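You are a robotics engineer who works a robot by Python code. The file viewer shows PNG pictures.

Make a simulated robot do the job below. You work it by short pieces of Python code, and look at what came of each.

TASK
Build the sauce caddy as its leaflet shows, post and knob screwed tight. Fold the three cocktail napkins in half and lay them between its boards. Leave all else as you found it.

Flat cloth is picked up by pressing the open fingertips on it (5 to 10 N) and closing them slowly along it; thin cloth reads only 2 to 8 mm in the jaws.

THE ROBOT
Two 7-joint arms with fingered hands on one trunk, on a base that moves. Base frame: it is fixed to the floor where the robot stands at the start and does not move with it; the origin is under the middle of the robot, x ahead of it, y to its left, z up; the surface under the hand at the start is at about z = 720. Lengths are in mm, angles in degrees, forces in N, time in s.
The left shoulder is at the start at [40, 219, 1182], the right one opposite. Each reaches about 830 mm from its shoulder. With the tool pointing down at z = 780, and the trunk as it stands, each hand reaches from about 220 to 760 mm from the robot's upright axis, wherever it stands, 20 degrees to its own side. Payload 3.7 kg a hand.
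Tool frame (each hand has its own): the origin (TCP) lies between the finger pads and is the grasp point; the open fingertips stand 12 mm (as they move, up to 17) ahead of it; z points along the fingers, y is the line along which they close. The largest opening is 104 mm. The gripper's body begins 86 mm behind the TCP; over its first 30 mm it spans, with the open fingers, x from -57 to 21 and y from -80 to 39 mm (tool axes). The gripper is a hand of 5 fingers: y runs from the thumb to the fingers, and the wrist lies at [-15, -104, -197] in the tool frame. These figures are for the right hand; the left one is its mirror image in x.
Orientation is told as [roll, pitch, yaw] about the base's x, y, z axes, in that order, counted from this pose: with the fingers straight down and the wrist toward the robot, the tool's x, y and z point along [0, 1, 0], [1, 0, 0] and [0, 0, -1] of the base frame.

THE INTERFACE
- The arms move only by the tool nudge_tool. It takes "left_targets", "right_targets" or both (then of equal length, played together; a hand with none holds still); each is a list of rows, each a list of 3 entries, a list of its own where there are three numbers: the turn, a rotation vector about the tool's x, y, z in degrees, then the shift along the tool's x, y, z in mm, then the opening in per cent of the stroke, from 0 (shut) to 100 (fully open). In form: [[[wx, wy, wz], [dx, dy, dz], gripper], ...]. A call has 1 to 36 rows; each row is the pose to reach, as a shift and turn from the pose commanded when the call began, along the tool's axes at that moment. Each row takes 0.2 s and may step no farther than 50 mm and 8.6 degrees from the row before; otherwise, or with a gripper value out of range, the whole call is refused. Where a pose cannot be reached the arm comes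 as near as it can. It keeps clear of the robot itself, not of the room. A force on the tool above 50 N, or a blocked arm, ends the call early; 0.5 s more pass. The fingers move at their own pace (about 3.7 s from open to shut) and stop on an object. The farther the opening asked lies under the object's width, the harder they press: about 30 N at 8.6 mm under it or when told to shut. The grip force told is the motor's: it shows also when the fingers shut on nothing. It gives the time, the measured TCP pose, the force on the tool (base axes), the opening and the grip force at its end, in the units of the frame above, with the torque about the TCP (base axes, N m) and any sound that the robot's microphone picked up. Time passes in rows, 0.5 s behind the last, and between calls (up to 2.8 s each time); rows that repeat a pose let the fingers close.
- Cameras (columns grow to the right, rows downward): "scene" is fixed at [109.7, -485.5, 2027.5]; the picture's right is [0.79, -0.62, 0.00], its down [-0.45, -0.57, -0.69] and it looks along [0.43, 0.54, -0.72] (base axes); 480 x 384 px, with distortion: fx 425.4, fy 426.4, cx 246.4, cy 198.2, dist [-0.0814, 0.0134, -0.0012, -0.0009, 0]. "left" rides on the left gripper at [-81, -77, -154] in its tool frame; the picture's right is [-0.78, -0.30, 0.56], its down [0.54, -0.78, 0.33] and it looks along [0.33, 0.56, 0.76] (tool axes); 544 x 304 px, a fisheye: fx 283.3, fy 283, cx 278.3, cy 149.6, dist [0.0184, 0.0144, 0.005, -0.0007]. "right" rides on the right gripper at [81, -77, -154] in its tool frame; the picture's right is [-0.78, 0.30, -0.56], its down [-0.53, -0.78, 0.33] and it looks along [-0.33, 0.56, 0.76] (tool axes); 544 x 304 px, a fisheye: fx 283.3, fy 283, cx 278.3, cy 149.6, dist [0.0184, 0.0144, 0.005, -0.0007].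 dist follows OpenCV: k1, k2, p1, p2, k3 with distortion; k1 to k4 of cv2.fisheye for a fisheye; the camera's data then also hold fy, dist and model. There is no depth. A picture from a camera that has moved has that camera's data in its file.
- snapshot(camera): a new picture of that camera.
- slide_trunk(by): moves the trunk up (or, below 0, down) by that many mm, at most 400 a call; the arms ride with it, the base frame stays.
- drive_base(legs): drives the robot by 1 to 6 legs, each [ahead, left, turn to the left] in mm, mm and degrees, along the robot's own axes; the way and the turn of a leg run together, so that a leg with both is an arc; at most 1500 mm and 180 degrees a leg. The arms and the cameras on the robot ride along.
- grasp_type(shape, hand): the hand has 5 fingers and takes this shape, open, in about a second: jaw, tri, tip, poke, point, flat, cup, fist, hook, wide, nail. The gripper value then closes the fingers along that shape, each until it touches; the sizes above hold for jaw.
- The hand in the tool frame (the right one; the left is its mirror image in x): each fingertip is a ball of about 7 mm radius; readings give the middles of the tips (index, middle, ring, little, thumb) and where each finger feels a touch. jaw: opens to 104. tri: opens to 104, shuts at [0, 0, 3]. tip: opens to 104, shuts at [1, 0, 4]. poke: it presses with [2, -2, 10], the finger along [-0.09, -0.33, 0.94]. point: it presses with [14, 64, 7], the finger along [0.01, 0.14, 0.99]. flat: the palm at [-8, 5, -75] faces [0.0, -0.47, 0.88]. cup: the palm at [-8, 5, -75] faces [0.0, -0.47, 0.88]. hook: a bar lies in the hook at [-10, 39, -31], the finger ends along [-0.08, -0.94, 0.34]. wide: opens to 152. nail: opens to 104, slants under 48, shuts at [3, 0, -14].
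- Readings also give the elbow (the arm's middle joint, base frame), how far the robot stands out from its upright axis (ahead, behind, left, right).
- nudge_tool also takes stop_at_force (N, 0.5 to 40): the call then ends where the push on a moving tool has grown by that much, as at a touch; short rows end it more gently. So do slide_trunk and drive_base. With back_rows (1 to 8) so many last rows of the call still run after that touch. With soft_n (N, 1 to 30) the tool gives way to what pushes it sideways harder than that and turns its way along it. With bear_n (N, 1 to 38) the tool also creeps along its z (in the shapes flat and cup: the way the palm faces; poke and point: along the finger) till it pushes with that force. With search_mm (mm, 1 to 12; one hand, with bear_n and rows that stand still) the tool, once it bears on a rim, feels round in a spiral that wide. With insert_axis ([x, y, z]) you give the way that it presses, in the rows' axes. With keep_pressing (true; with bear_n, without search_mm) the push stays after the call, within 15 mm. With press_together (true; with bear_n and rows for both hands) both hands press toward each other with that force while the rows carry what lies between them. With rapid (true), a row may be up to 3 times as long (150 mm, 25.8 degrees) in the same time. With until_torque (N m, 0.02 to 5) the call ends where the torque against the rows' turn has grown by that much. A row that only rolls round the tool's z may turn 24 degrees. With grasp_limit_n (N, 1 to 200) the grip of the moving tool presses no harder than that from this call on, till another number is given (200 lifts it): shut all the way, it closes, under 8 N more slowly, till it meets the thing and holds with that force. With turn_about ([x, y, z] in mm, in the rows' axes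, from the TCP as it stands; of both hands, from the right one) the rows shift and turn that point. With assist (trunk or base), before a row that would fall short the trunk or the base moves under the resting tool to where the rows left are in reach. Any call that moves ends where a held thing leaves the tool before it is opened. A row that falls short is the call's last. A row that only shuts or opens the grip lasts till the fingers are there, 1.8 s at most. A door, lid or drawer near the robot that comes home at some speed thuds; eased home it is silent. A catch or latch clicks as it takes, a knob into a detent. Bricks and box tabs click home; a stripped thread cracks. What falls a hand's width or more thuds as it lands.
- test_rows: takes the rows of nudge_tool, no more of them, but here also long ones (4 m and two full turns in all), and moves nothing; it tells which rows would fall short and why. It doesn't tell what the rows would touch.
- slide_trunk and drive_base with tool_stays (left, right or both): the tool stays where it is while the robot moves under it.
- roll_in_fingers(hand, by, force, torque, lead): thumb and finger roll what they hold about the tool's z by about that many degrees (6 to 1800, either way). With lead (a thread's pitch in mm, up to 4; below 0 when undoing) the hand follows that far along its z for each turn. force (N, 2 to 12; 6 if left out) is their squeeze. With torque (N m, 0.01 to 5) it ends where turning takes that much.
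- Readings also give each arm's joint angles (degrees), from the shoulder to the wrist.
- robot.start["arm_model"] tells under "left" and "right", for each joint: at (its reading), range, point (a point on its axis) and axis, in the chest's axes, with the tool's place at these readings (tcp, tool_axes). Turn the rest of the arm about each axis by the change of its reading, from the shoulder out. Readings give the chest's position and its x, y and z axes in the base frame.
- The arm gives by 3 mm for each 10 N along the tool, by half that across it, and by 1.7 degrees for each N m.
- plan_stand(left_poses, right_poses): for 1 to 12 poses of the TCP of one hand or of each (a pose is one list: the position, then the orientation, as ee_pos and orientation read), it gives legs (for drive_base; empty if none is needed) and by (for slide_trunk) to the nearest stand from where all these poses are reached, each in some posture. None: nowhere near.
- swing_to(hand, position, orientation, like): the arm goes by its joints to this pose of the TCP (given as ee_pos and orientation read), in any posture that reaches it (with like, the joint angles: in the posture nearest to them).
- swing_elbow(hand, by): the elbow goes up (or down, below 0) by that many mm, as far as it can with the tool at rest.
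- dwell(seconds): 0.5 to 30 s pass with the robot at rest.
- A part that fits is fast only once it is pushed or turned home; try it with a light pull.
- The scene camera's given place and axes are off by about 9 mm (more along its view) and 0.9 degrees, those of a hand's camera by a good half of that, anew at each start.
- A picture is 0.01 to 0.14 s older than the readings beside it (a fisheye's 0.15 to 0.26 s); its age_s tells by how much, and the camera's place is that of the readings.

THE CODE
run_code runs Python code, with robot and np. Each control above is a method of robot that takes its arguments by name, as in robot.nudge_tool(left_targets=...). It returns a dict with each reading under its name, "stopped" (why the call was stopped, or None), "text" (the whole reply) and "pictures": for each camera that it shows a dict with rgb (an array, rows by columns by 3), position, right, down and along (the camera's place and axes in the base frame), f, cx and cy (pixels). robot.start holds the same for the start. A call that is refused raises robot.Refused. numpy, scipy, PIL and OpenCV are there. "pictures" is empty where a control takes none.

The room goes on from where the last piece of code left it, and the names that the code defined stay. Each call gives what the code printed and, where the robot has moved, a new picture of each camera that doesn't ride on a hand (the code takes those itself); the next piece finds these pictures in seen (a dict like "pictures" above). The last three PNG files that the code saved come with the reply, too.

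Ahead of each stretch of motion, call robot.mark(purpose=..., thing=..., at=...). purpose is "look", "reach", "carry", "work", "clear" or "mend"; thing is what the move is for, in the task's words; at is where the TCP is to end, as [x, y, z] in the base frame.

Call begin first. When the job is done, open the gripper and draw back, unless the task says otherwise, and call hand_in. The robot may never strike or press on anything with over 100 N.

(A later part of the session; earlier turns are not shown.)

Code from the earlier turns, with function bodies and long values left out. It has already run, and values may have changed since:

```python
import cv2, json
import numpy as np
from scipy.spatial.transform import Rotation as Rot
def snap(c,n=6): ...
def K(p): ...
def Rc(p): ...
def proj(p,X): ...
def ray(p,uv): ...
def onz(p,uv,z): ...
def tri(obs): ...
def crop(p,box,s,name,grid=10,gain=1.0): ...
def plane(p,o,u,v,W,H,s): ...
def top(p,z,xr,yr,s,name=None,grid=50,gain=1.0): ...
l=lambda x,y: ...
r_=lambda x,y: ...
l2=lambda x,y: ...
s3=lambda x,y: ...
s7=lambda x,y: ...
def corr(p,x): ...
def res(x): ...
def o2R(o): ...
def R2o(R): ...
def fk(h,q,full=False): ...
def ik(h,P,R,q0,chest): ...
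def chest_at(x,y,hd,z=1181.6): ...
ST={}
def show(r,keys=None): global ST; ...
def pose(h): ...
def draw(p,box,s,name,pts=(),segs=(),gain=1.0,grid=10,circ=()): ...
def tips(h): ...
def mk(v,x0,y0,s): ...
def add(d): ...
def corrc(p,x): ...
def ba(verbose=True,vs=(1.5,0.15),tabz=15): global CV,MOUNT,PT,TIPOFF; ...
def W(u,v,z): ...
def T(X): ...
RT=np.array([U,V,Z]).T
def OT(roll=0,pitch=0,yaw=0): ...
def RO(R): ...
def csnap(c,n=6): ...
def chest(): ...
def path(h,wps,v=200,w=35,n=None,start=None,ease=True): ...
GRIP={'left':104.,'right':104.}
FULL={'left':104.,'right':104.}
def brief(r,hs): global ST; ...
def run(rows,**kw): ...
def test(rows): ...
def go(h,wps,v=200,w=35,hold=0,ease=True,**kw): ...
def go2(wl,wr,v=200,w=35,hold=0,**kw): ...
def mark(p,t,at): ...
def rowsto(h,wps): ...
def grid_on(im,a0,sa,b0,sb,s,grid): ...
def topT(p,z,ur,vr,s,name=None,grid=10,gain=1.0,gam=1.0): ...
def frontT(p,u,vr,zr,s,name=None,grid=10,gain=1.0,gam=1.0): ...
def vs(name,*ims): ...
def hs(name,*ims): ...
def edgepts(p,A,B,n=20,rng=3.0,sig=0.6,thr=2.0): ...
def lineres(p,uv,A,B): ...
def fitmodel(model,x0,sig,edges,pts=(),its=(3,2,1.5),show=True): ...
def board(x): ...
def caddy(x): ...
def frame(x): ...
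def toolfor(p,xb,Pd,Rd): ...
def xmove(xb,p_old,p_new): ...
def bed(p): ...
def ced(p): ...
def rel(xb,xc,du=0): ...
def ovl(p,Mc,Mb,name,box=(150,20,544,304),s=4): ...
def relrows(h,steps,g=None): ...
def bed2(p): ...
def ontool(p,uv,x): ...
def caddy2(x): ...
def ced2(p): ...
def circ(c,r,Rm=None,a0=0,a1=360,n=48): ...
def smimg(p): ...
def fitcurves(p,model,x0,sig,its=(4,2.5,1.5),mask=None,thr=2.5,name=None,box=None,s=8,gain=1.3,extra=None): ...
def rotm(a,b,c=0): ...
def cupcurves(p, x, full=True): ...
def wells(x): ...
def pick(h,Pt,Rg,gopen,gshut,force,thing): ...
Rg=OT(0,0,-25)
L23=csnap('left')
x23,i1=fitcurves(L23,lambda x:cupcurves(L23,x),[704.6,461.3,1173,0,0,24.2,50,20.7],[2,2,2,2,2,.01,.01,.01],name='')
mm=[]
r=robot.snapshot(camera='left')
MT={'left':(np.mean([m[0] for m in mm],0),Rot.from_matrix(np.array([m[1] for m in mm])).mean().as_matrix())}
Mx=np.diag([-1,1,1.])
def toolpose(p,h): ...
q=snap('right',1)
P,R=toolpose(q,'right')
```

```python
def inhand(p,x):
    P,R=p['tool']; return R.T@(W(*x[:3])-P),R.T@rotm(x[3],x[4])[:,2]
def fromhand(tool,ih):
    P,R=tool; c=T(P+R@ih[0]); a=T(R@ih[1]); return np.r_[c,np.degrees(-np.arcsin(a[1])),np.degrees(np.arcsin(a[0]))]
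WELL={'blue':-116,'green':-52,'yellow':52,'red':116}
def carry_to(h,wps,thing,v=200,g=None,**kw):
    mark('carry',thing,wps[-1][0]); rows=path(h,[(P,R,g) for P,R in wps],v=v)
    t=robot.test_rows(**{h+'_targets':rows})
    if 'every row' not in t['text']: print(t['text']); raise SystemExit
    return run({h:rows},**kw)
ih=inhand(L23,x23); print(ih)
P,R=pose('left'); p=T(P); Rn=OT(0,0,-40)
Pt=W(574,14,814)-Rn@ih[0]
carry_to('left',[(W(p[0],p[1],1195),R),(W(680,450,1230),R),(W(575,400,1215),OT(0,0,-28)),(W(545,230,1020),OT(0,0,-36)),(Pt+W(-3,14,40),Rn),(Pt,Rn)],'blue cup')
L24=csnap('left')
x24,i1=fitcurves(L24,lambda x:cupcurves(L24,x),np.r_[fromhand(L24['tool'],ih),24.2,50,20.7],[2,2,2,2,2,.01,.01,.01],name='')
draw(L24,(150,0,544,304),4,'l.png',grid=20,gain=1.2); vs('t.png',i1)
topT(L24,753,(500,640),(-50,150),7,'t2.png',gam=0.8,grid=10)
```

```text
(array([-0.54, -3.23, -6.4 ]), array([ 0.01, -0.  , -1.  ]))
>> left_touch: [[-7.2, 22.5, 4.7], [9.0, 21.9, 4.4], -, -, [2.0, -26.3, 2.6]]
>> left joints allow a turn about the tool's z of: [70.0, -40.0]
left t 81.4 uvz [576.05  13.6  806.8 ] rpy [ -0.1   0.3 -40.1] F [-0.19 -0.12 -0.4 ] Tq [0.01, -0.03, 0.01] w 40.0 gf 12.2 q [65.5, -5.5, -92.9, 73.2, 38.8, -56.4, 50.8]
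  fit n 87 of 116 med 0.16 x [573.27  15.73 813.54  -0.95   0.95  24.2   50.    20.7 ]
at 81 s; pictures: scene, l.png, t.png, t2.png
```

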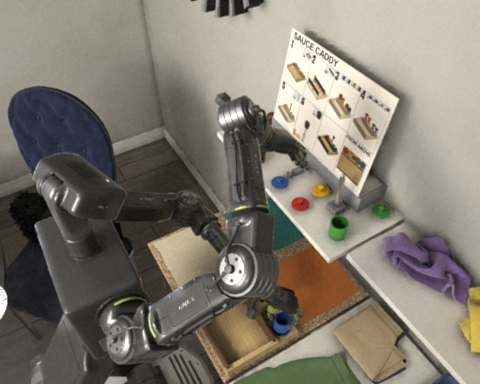

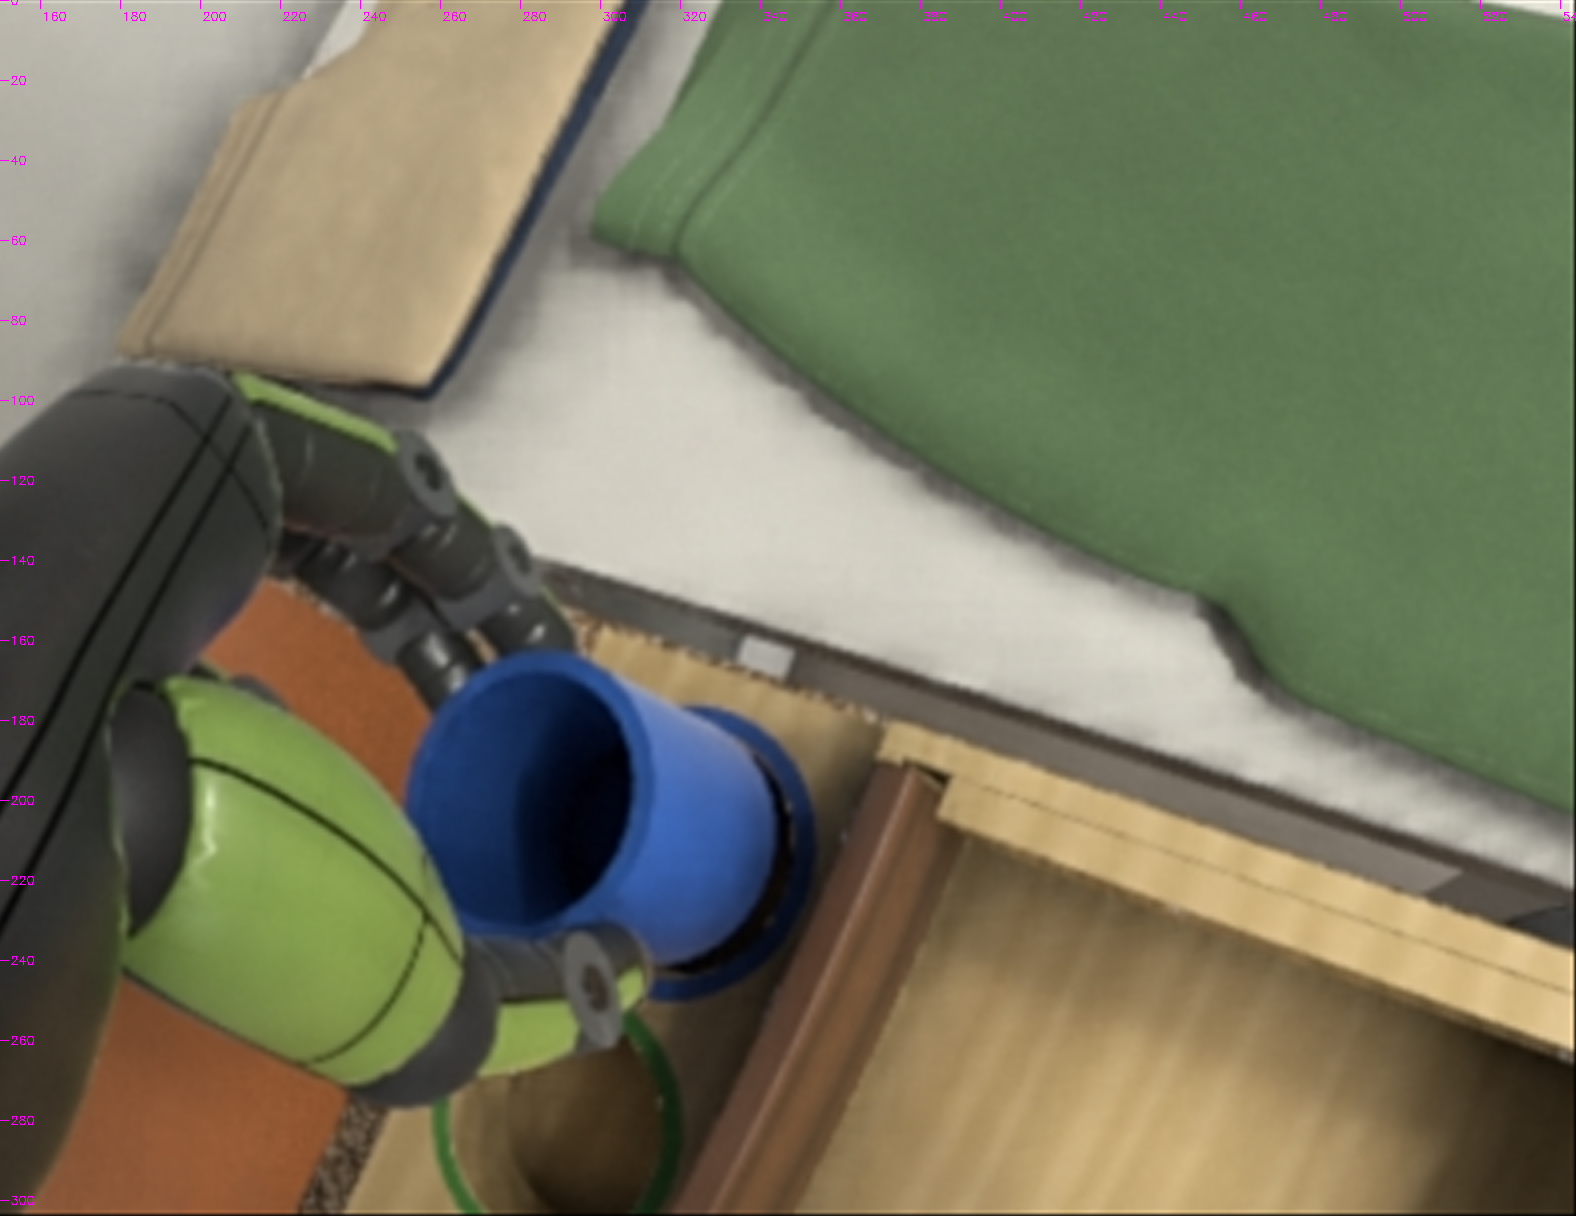

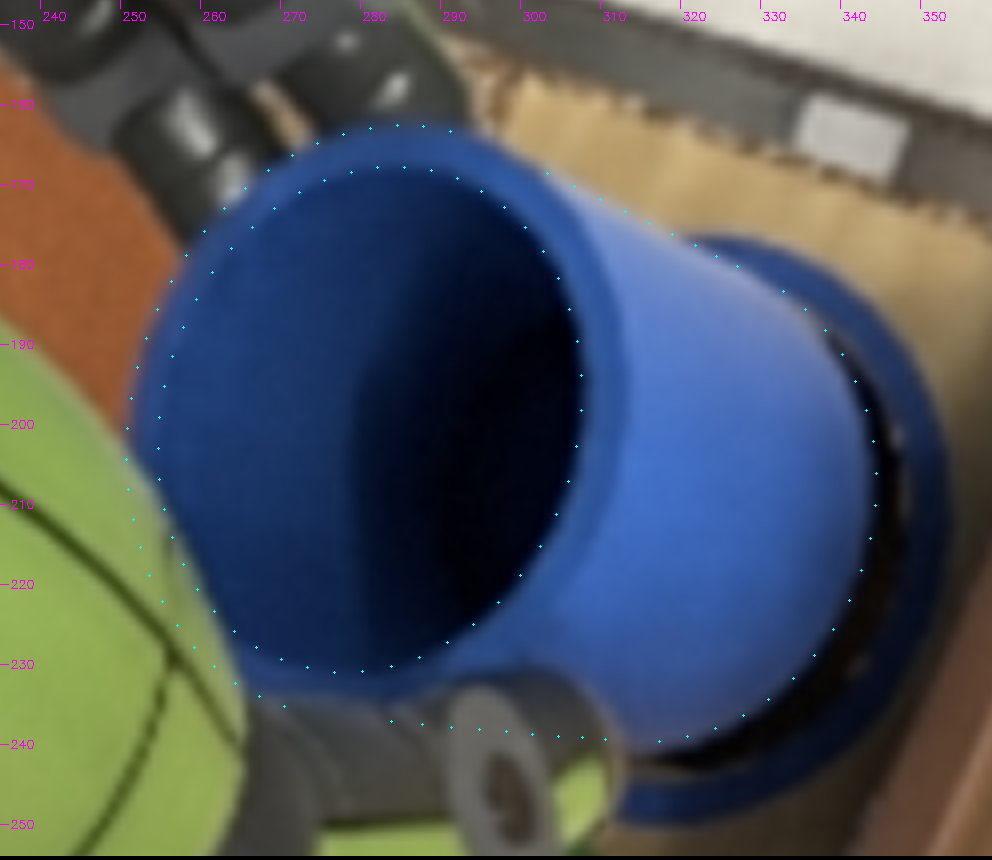

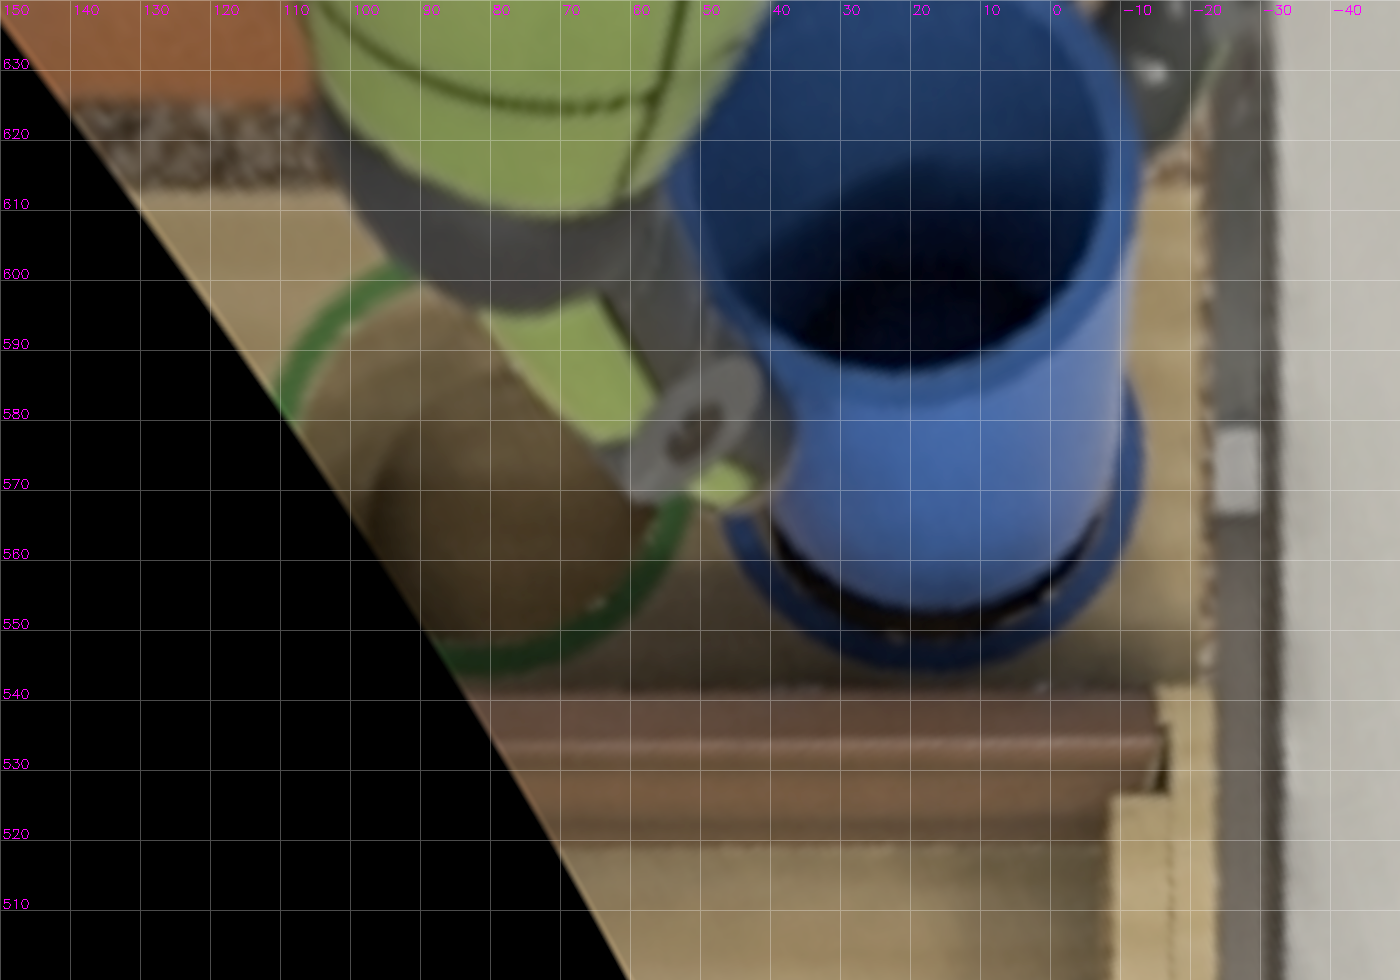

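```python
def hullmask(p,Xs,pad=3,m=None):
    m=np.zeros(p['rgb'].shape[:2],np.uint8) if m is None else m
    for X in Xs:
        h=cv2.convexHull(np.round(proj(p,X)).astype(np.int32)); cv2.fillConvexPoly(m,h,1); cv2.polylines(m,[h],True,1,2*pad+1)
    return m
def handmask(p,h):
    m=np.zeros(p['rgb'].shape[:2],np.uint8); P,R=p['tool']; tp=proj(p,P+p['tips']@R.T)
    f=lambda a:np.array([[x if h=='left' else 556-x,y+(0 if h=='left' else 12)] for x,y in a],float)
    cv2.fillPoly(m,[f([(0,185),(45,190),(175,84),(212,88),(228,120),(228,165),(262,200),(278,250),(262,282),(225,280),(182,250),(160,310),(0,310)]).astype(np.int32)],1)
    for a,b in[(f([(240,125)])[0],tp[0]),(f([(215,125)])[0],f([(255,125)])[0]),(f([(225,145)])[0],tp[1]),(f([(250,250)])[0],tp[4]+[0,5]),(f([(265,140)])[0],tp[0])]:
        cv2.line(m,tuple(a.astype(int)),tuple(b.astype(int)),1,36)
    return m
def cyl(c,r,h,Rm=None):
    Rm=RT if Rm is None else Rm; return np.vstack([circ(c,r,Rm),circ(c-Rm[:,2]*h,r,Rm)])
def boardmask(p,u,v,zt,m):
    return hullmask(p,[np.array([W(u+a,vv+b,zt-c) for a in(-4,4) for b in(0,30) for c in(0,30)]) for vv in np.arange(v-150,v+150,30)],2,m)
def fitwells(p,h,x0,occ=(),full=(),name=''):
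    """x: post hole centre u,v,z and yaw"""
    m=handmask(p,h); m=hullmask(p,list(occ),2,m); m=boardmask(p,x0[0]-46.5,x0[1],x0[2]+28,m)
    m=hullmask(p,[cyl(W(x0[0],x0[1]+WELL[c],x0[2]+40),28,40) for c in full],2,m)
    def mod(x):
        Rm=rotm(0,0,x[3]); c=W(*x[:3]); out=[circ(c+Rm[:,1]*d,30.9,Rm) for d in WELL.values()]
        return out+[circ(c,7.7,Rm,n=20)]
    return fitcurves(p,mod,x0,[3,3,1.5,.6],mask=m,name=name,box=(150,0,544,304) if h=='left' else (12,0,406,304),s=4)
xw,im=fitwells(L24,'left',[574.5,133,752.5,0.4],occ=[cyl(W(*x24[:3]),24.2,50)]); vs('t.png',im)
def wellc(xw,c): return T(W(*xw[:3])+rotm(0,0,xw[3])[:,1]*WELL[c])
def cupbot(x): return T(W(*x[:3])-rotm(x[3],x[4])[:,2]*50)
d=wellc(xw,'blue')-cupbot(x24); print(wellc(xw,'blue'),cupbot(x24),d)
```

```text
fit n 33 of 212 med 0.11 x [573.97 133.53 752.88   0.51]
[575.01  17.53 752.88] [572.44  14.89 763.55] [  2.57   2.64 -10.67]
at 81 s; pictures: t.png
```

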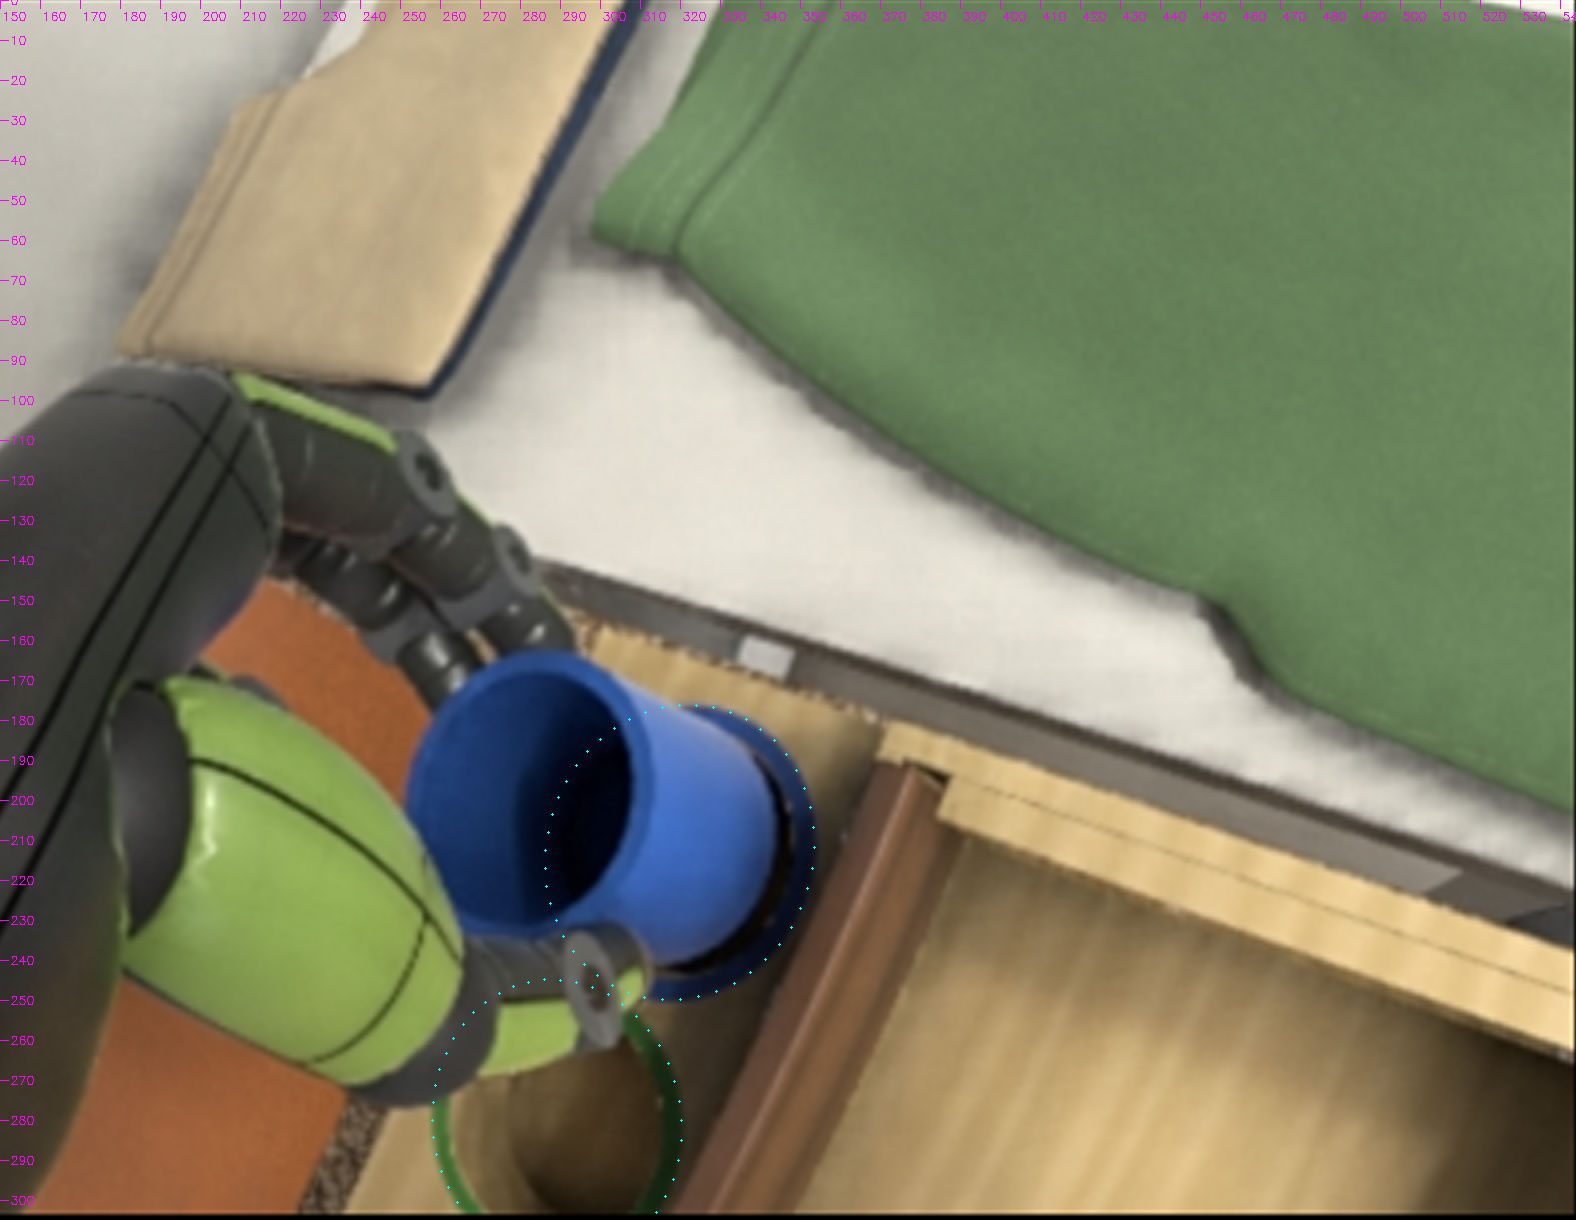

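```python
def lower(h,d,depth,thing,f=5,rot=(0,0,0),clear=None):
    P,R=pose(h); mark('carry',thing,P+W(d[0],d[1],-depth)); c=max(1.,(-d[2] if clear is None else clear)); rot=np.array(rot,float)
    st=[([d[0]*.7,d[1]*.7,-c*.25],rot*.7),([d[0],d[1],-c*.6],rot)]+[([d[0],d[1],-z],rot) for z in np.arange(c*.6+4.5,depth+6,4.5)]
    return run({h:relrows(h,st)},stop_at_force=f)
lower('left',d,33,'blue cup')
L25=csnap('left')
x25,i1=fitcurves(L25,lambda x:cupcurves(L25,x)[:2],np.r_[fromhand(L25['tool'],inhand(L24,x24)),24.2,50,20.7],[2,2,2,1,1,.01,.01,.01],name='')
draw(L25,(150,0,544,304),4,'l.png',grid=20,gain=1.2)
```

```text
>> left_touch: [[-8.6, 20.7, 4.6], [8.3, 20.8, 4.3], -, -, [-0.1, -26.8, 3.0]]
>> left joints allow a turn about the tool's z of: [70.0, -40.0]
>> stopped in row 9 (left hand): the force on the tool changed by as much as was asked; the commanded pose now lies on the row's line, as far along as the tool got
left t 83.8 uvz [578.14  14.75 778.4 ] rpy [ -0.1   0.3 -40.1] F [-0.94 -0.61  1.1 ] Tq [-0.02, -0.01, 0.01] w 40.0 gf 12.3 q [62.6, -6.2, -93.9, 69.3, 36.9, -53.1, 49.9]
  fit n 59 of 78 med 0.17 x [573.22  16.43 786.76   0.2    1.06  24.2   50.    20.7 ]
at 84 s; pictures: scene, l.png
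```

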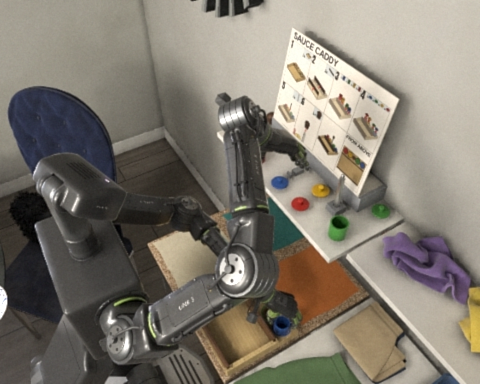

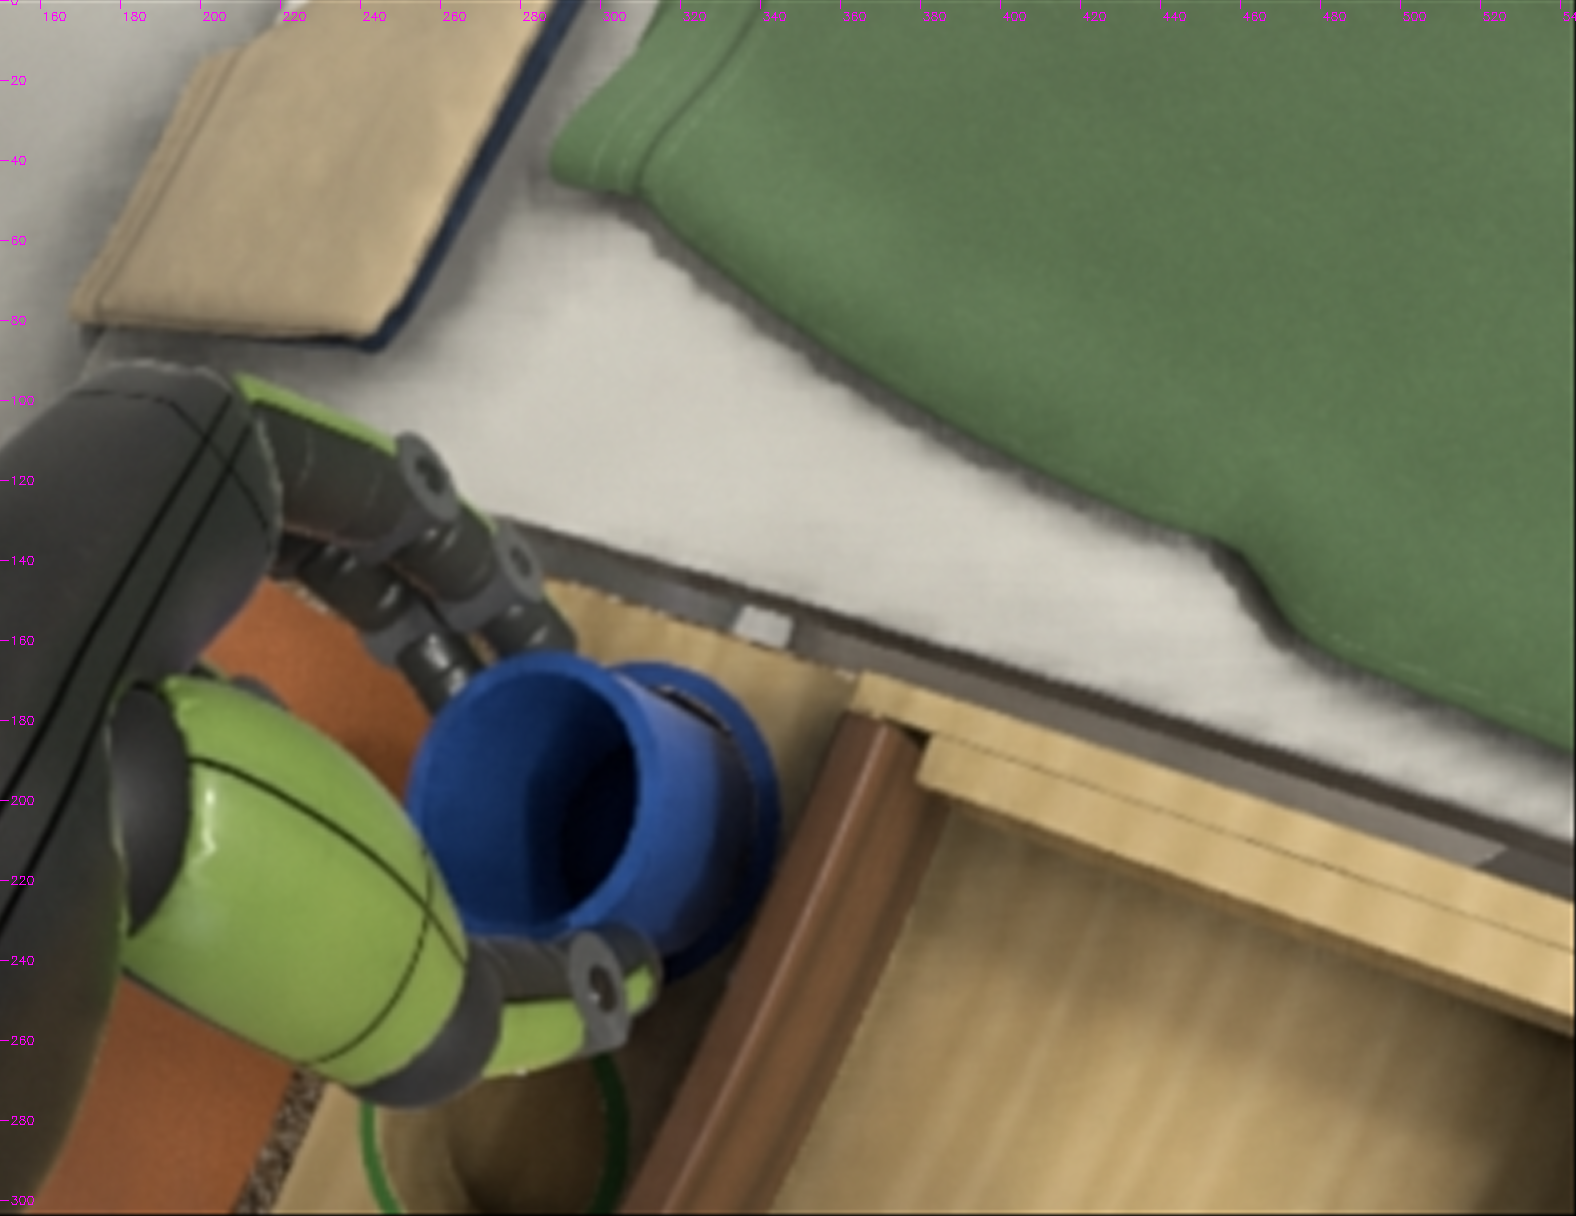

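```python
def release(h,g,thing,up=32):
    P,R=pose(h); mark('clear',thing,P+[0,0,up])
    run({h:relrows(h,[([0,0,0],[0,0,0],g),([0,0,up*.25],[0,0,0],g),([0,0,up*.6],[0,0,0],g+2),([0,0,up],[0,0,0],g+5)])})
def both(wl,wr,v=200,**kw):
    n=max(len(path('left',wl,v)),len(path('right',wr,v))); rows={'left':path('left',wl,v,n=n),'right':path('right',wr,v,n=n)}
    t=robot.test_rows(left_targets=rows['left'],right_targets=rows['right'])
    if 'fall short' in t['text']: print(t['text']); raise SystemExit
    return run(rows,**kw)
release('left',54,'blue cup')
L26=csnap('left')
mark('reach','green cup',W(730,18.5,1205))
r=robot.grasp_type(shape='tri',hand='right'); brief(r,['right']); GRIP['right']=104
RgL=OT(0,0,-25); RgR=OT(0,0,25)
both([(W(560,70,870),OT(0,0,-38),64),(W(545,260,1030),OT(0,0,-32),68),(W(585,460,1205),RgL,68),(W(660,525,1222),RgL,68),(W(704,535,1203),RgL,68)],
     [(W(680,50,1270),OT(0,0,15),80),(W(730,18.5,1203),RgR,68)])
L27=csnap('left'); R27=csnap('right')
xy,i1=fitcurves(L27,lambda x:cupcurves(L27,x),[704,535,1174,0,0,24.2,50,20.7],[3,3,1,.3,.3,.01,.01,.01],its=(6,3,1.5),name='')
xg,i2=fitcurves(R27,lambda x:cupcurves(R27,x),[730,18.5,1174,0,0,24.2,50,20.7],[3,3,2,.3,.3,.01,.01,.01],its=(8,4,2,1.5),name='')
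hs('t.png',i1,i2)
draw(R27,(0,0,544,304),3,'r.png',grid=20,gain=1.2,pts=tips('right'))
draw(L26,(150,0,544,304),4,'l.png',grid=20,gain=1.2)
```

```text
>> left joints allow a turn about the tool's z of: [70.0, -50.0]
left t 85.7 uvz [578.02  15.74 810.3 ] rpy [ -0.1   0.3 -40.1] F [-0.29 -0.13  0.  ] Tq [0.0, -0.05, 0.01] w 58.9 gf 0.0 q [65.2, -5.0, -91.7, 73.7, 38.7, -57.1, 49.8]
right t 86.6 uvz [ 599.46  136.71 1334.8 ] rpy [ 0.4  0.2 -0.1] F [0.2  0.02 0.  ] Tq [-0.01, 0.03, 0.0] w 102.1 gf 0.1 q [134.4, 20.9, -86.9, 76.0, 95.5, -97.2, 56.1]
>> left joints allow a turn about the tool's z of: [40.0, -130.0]
>> right joints allow a turn about the tool's z of: [110.0, -50.0]
left t 92.0 uvz [ 702.27  534.96 1204.4 ] rpy [  0.3  -0.1 -24.8] F [-0.06 -0.31  0.  ] Tq [0.02, -0.02, 0.02] w 69.8 gf 0.0 q [100.3, 47.1, -61.1, 66.5, 84.9, -89.1, -5.6]
right t 92.0 uvz [ 729.03   19.12 1204.4 ] rpy [-0.2  0.  24.8] F [-0.09 -0.11 -0.1 ] Tq [0.01, -0.01, 0.0] w 69.4 gf 0.1 q [112.6, 35.2, -86.2, 67.6, 94.6, -75.8, 10.1]
  fit n 101 of 116 med 0.15 x [ 702.9   534.33 1174.98    0.49   -0.45   24.2    50.     20.7 ]
  fit n 101 of 116 med 0.13 x [ 728.52   16.58 1174.73   -0.21   -0.2    24.2    50.     20.7 ]
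at 92 s; pictures: scene, t.png, r.png, l.png
```

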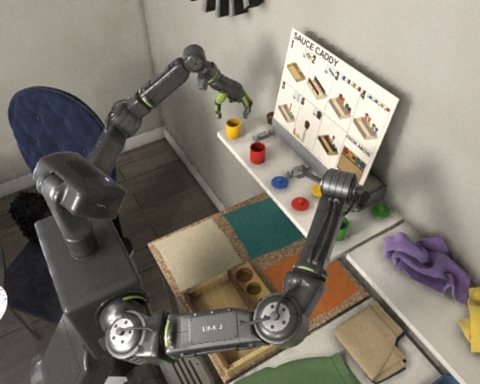

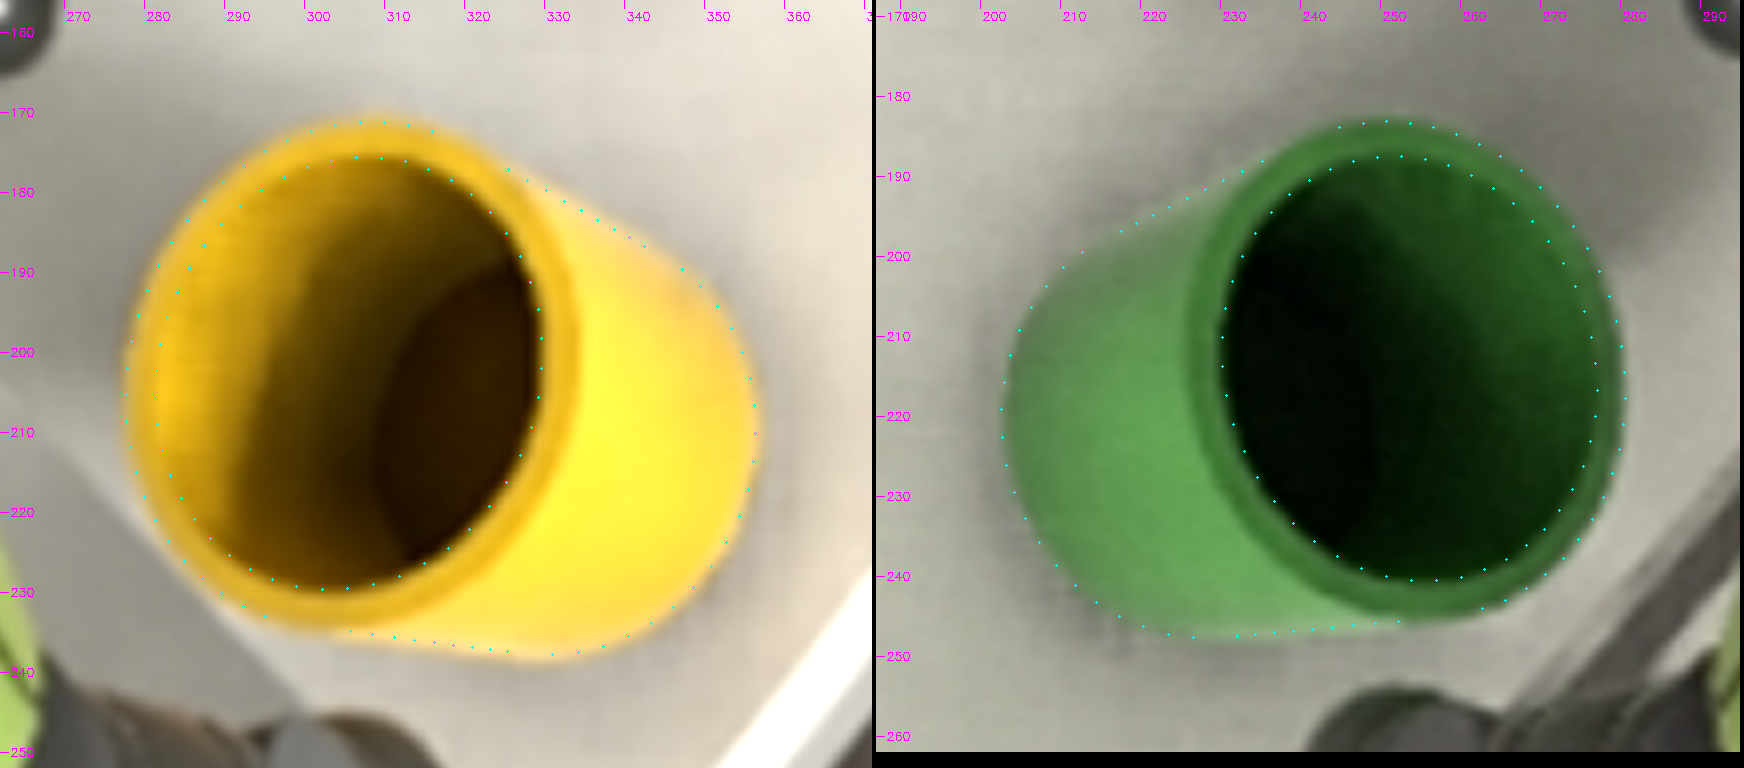

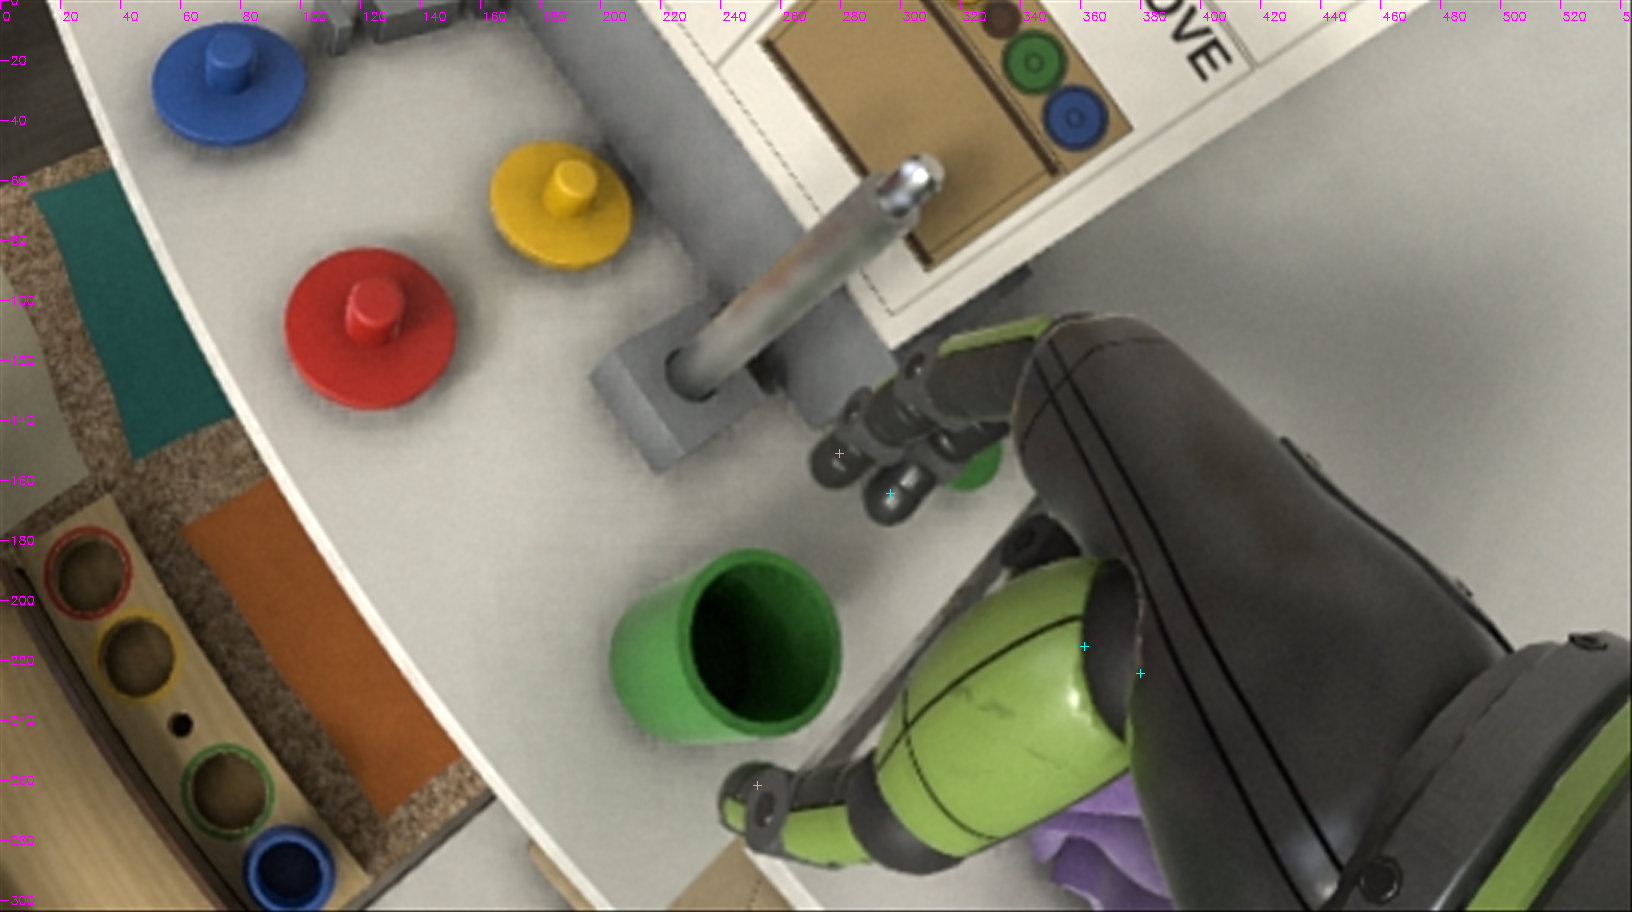

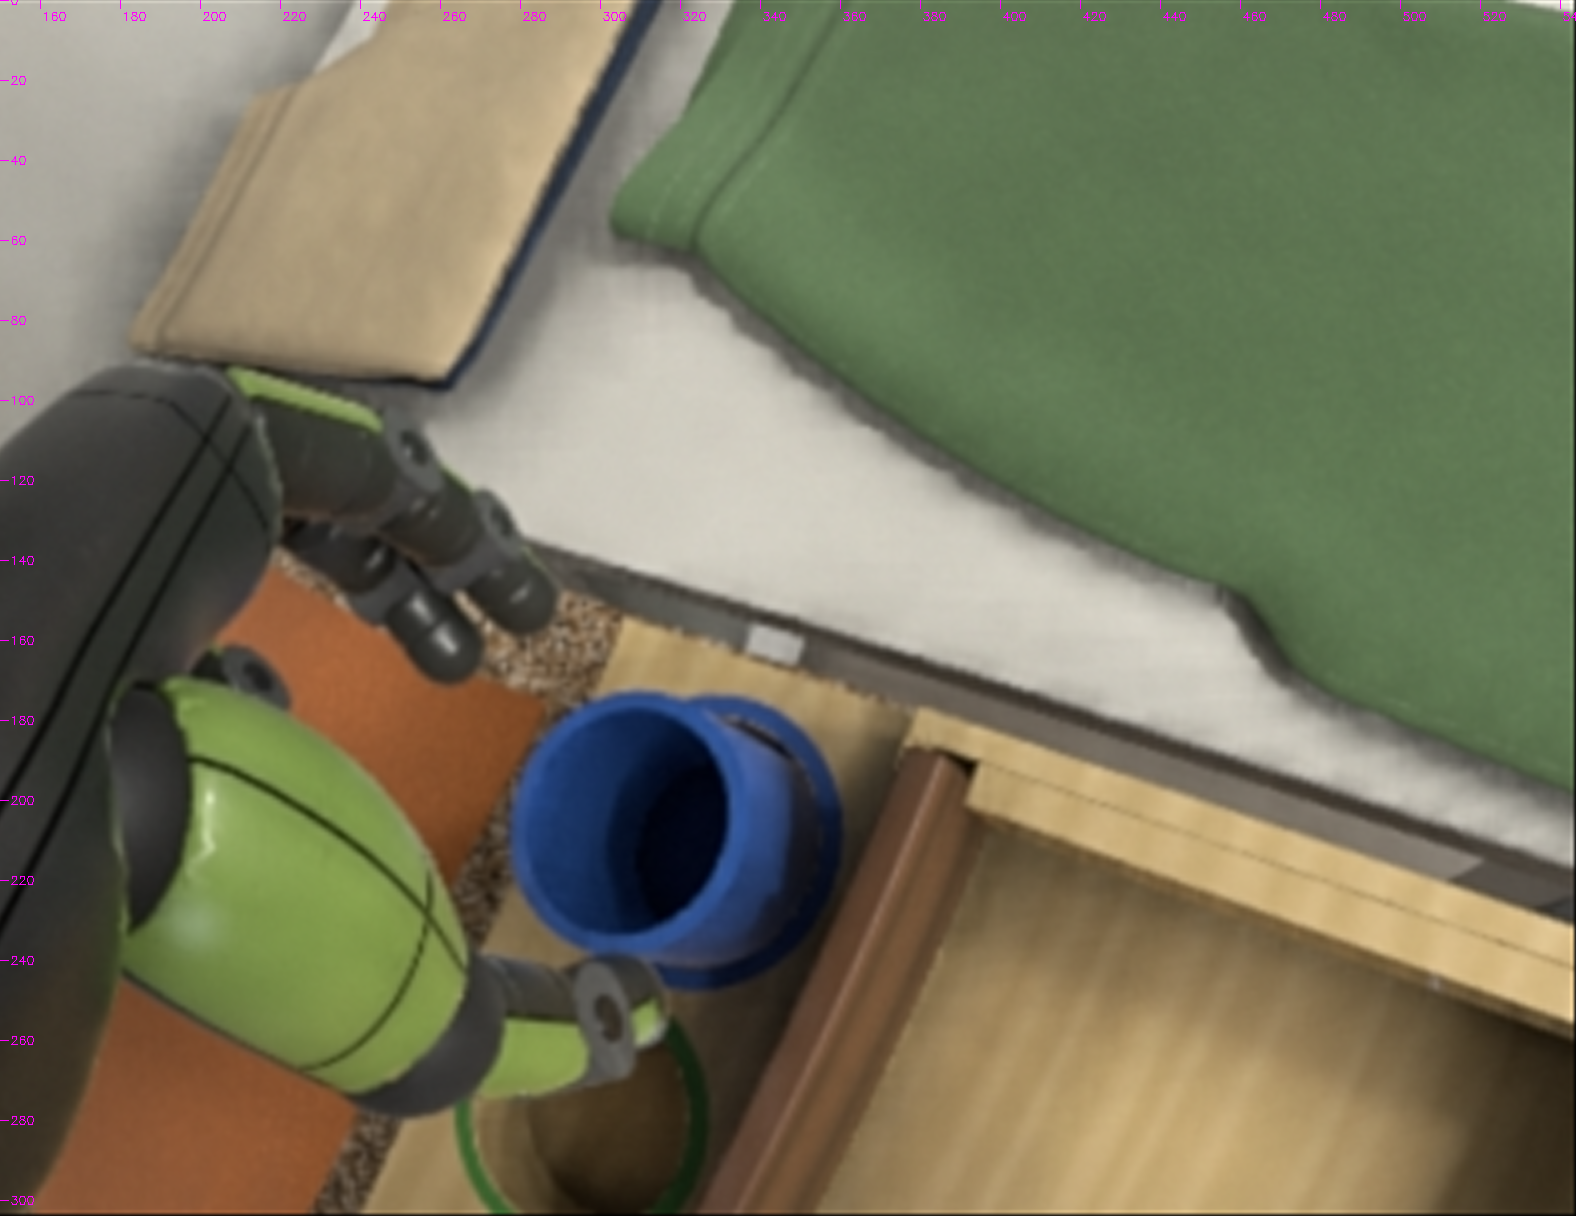

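```python
def pickrows(h,Pt,Rg,gopen,gshut,n=5):
    P,R=pose(h); p=T(Pt)
    rows=path(h,[(W(p[0],p[1],min(p[2]+20,T(P)[2]-3)),Rg,gopen),(Pt,Rg,gopen)],n=n)
    return rows+[[rows[-1][0],rows[-1][1],gshut/FULL[h]*100]]*2
PL=W(xy[0],xy[1],1170)+RgL[:,1]*2; PR=W(xg[0],xg[1],1170)+RgR[:,1]*2
mark('reach','green cup and yellow cup',PR)
run({'left':pickrows('left',PL,RgL,62,30),'right':pickrows('right',PR,RgR,62,30)},grasp_limit_n=12)
L28=csnap('left'); R28=csnap('right')
xy2,i1=fitcurves(L28,lambda x:cupcurves(L28,x),xy,[2,2,2,2,2,.01,.01,.01],name='')
xg2,i2=fitcurves(R28,lambda x:cupcurves(R28,x),xg,[2,2,2,2,2,.01,.01,.01],name='')
ihy=inhand(L28,xy2); ihg=inhand(R28,xg2); print(ihy,ihg)
assert 36<ST['right_width']<48
P,R=pose('right'); p=T(P); Rn=OT(0,0,40)
Pt=W(571,76,816)-Rn@ihg[0]
carry_to('right',[(W(p[0]-2,p[1],1190),R),(W(680,10,1208),R),(W(570,5,1195),OT(0,0,30)),(W(545,40,1020),OT(0,0,36)),(Pt+W(-3,-6,40),Rn),(Pt,Rn)],'green cup')
R29=csnap('right')
x29,i3=fitcurves(R29,lambda x:cupcurves(R29,x),np.r_[fromhand(R29['tool'],ihg),24.2,50,20.7],[2,2,2,2,2,.01,.01,.01],name='')
xw,im=fitwells(R29,'right',[570,128,754,0],occ=[cyl(W(*x29[:3]),24.2,50)],full=['blue']); vs('t.png',im); hs('t2.png',i1,i3)
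d=wellc(xw,'green')-cupbot(x29); print(wellc(xw,'green'),cupbot(x29),d)
```

```text
>> left_mean force: [-0.16, -0.14, -0.03]
>> left_touch: [[-6.9, 20.4, 4.2], [7.5, 22.9, 3.4], -, -, [1.0, -24.9, 2.9]]
>> right_mean force: [0.01, 0.0, 0.15]
>> right_touch: [[6.8, 21.8, 4.8], [-7.6, 23.3, 3.9], -, -, [-1.1, -24.8, 3.9]]
>> left joints allow a turn about the tool's z of: [50.0, -130.0]
>> right joints allow a turn about the tool's z of: [110.0, -50.0]
left t 94.8 uvz [ 703.91  532.94 1169.4 ] rpy [ -0.3   0.1 -25.3] F [-0.19 -0.12 -0.1 ] Tq [0.01, -0.03, 0.02] w 41.3 gf 12.2 q [95.5, 49.2, -60.7, 70.3, 85.0, -85.8, -4.9]
right t 94.8 uvz [ 729.99   17.82 1169.6 ] rpy [ 0.2  0.3 25.3] F [0.  0.  0.1] Tq [-0.01, 0.01, 0.0] w 40.3 gf 12.5 q [109.0, 37.4, -86.3, 71.4, 93.1, -72.9, 11.0]
  fit n 84 of 116 med 0.22 x [ 701.82  535.31 1174.74    0.27   -0.11   24.2    50.     20.7 ]
  fit n 89 of 116 med 0.22 x [ 726.66   15.39 1173.55   -0.68   -0.35   24.2    50.     20.7 ]
(array([ 1.23, -2.92, -5.34]), array([-0.01, -0.  , -1.  ])) (array([-0.77, -4.07, -3.94]), array([ 0.02, -0.01, -1.  ]))
>> left_touch: [[-7.0, 20.5, 3.9], [8.1, 23.2, 3.6], -, -, [1.8, -25.3, 2.5]]
>> right_touch: [[7.1, 20.9, 3.3], [-7.6, 22.7, 3.6], -, -, [-0.9, -24.9, 3.3]]
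>> right joints allow a turn about the tool's z of: [150.0, -10.0]
right t 98.8 uvz [574.93  79.91 811.8 ] rpy [-0.1  0.  39.6] F [-0.1  -0.01 -0.3 ] Tq [0.0, 0.0, 0.0] w 40.3 gf 11.9 q [73.0, 49.2, -101.7, 109.5, 46.2, -39.3, 39.8]
  fit n 97 of 116 med 0.25 x [571.83  76.59 815.93  -1.25  -0.67  24.2   50.    20.7 ]
  fit n 121 of 212 med 0.20 x [571.25 123.81 752.61  -0.07]
[571.19  71.81 752.61] [572.42  75.5  765.95] [ -1.23  -3.68 -13.33]
at 99 s; pictures: scene, t.png, t2.png
```

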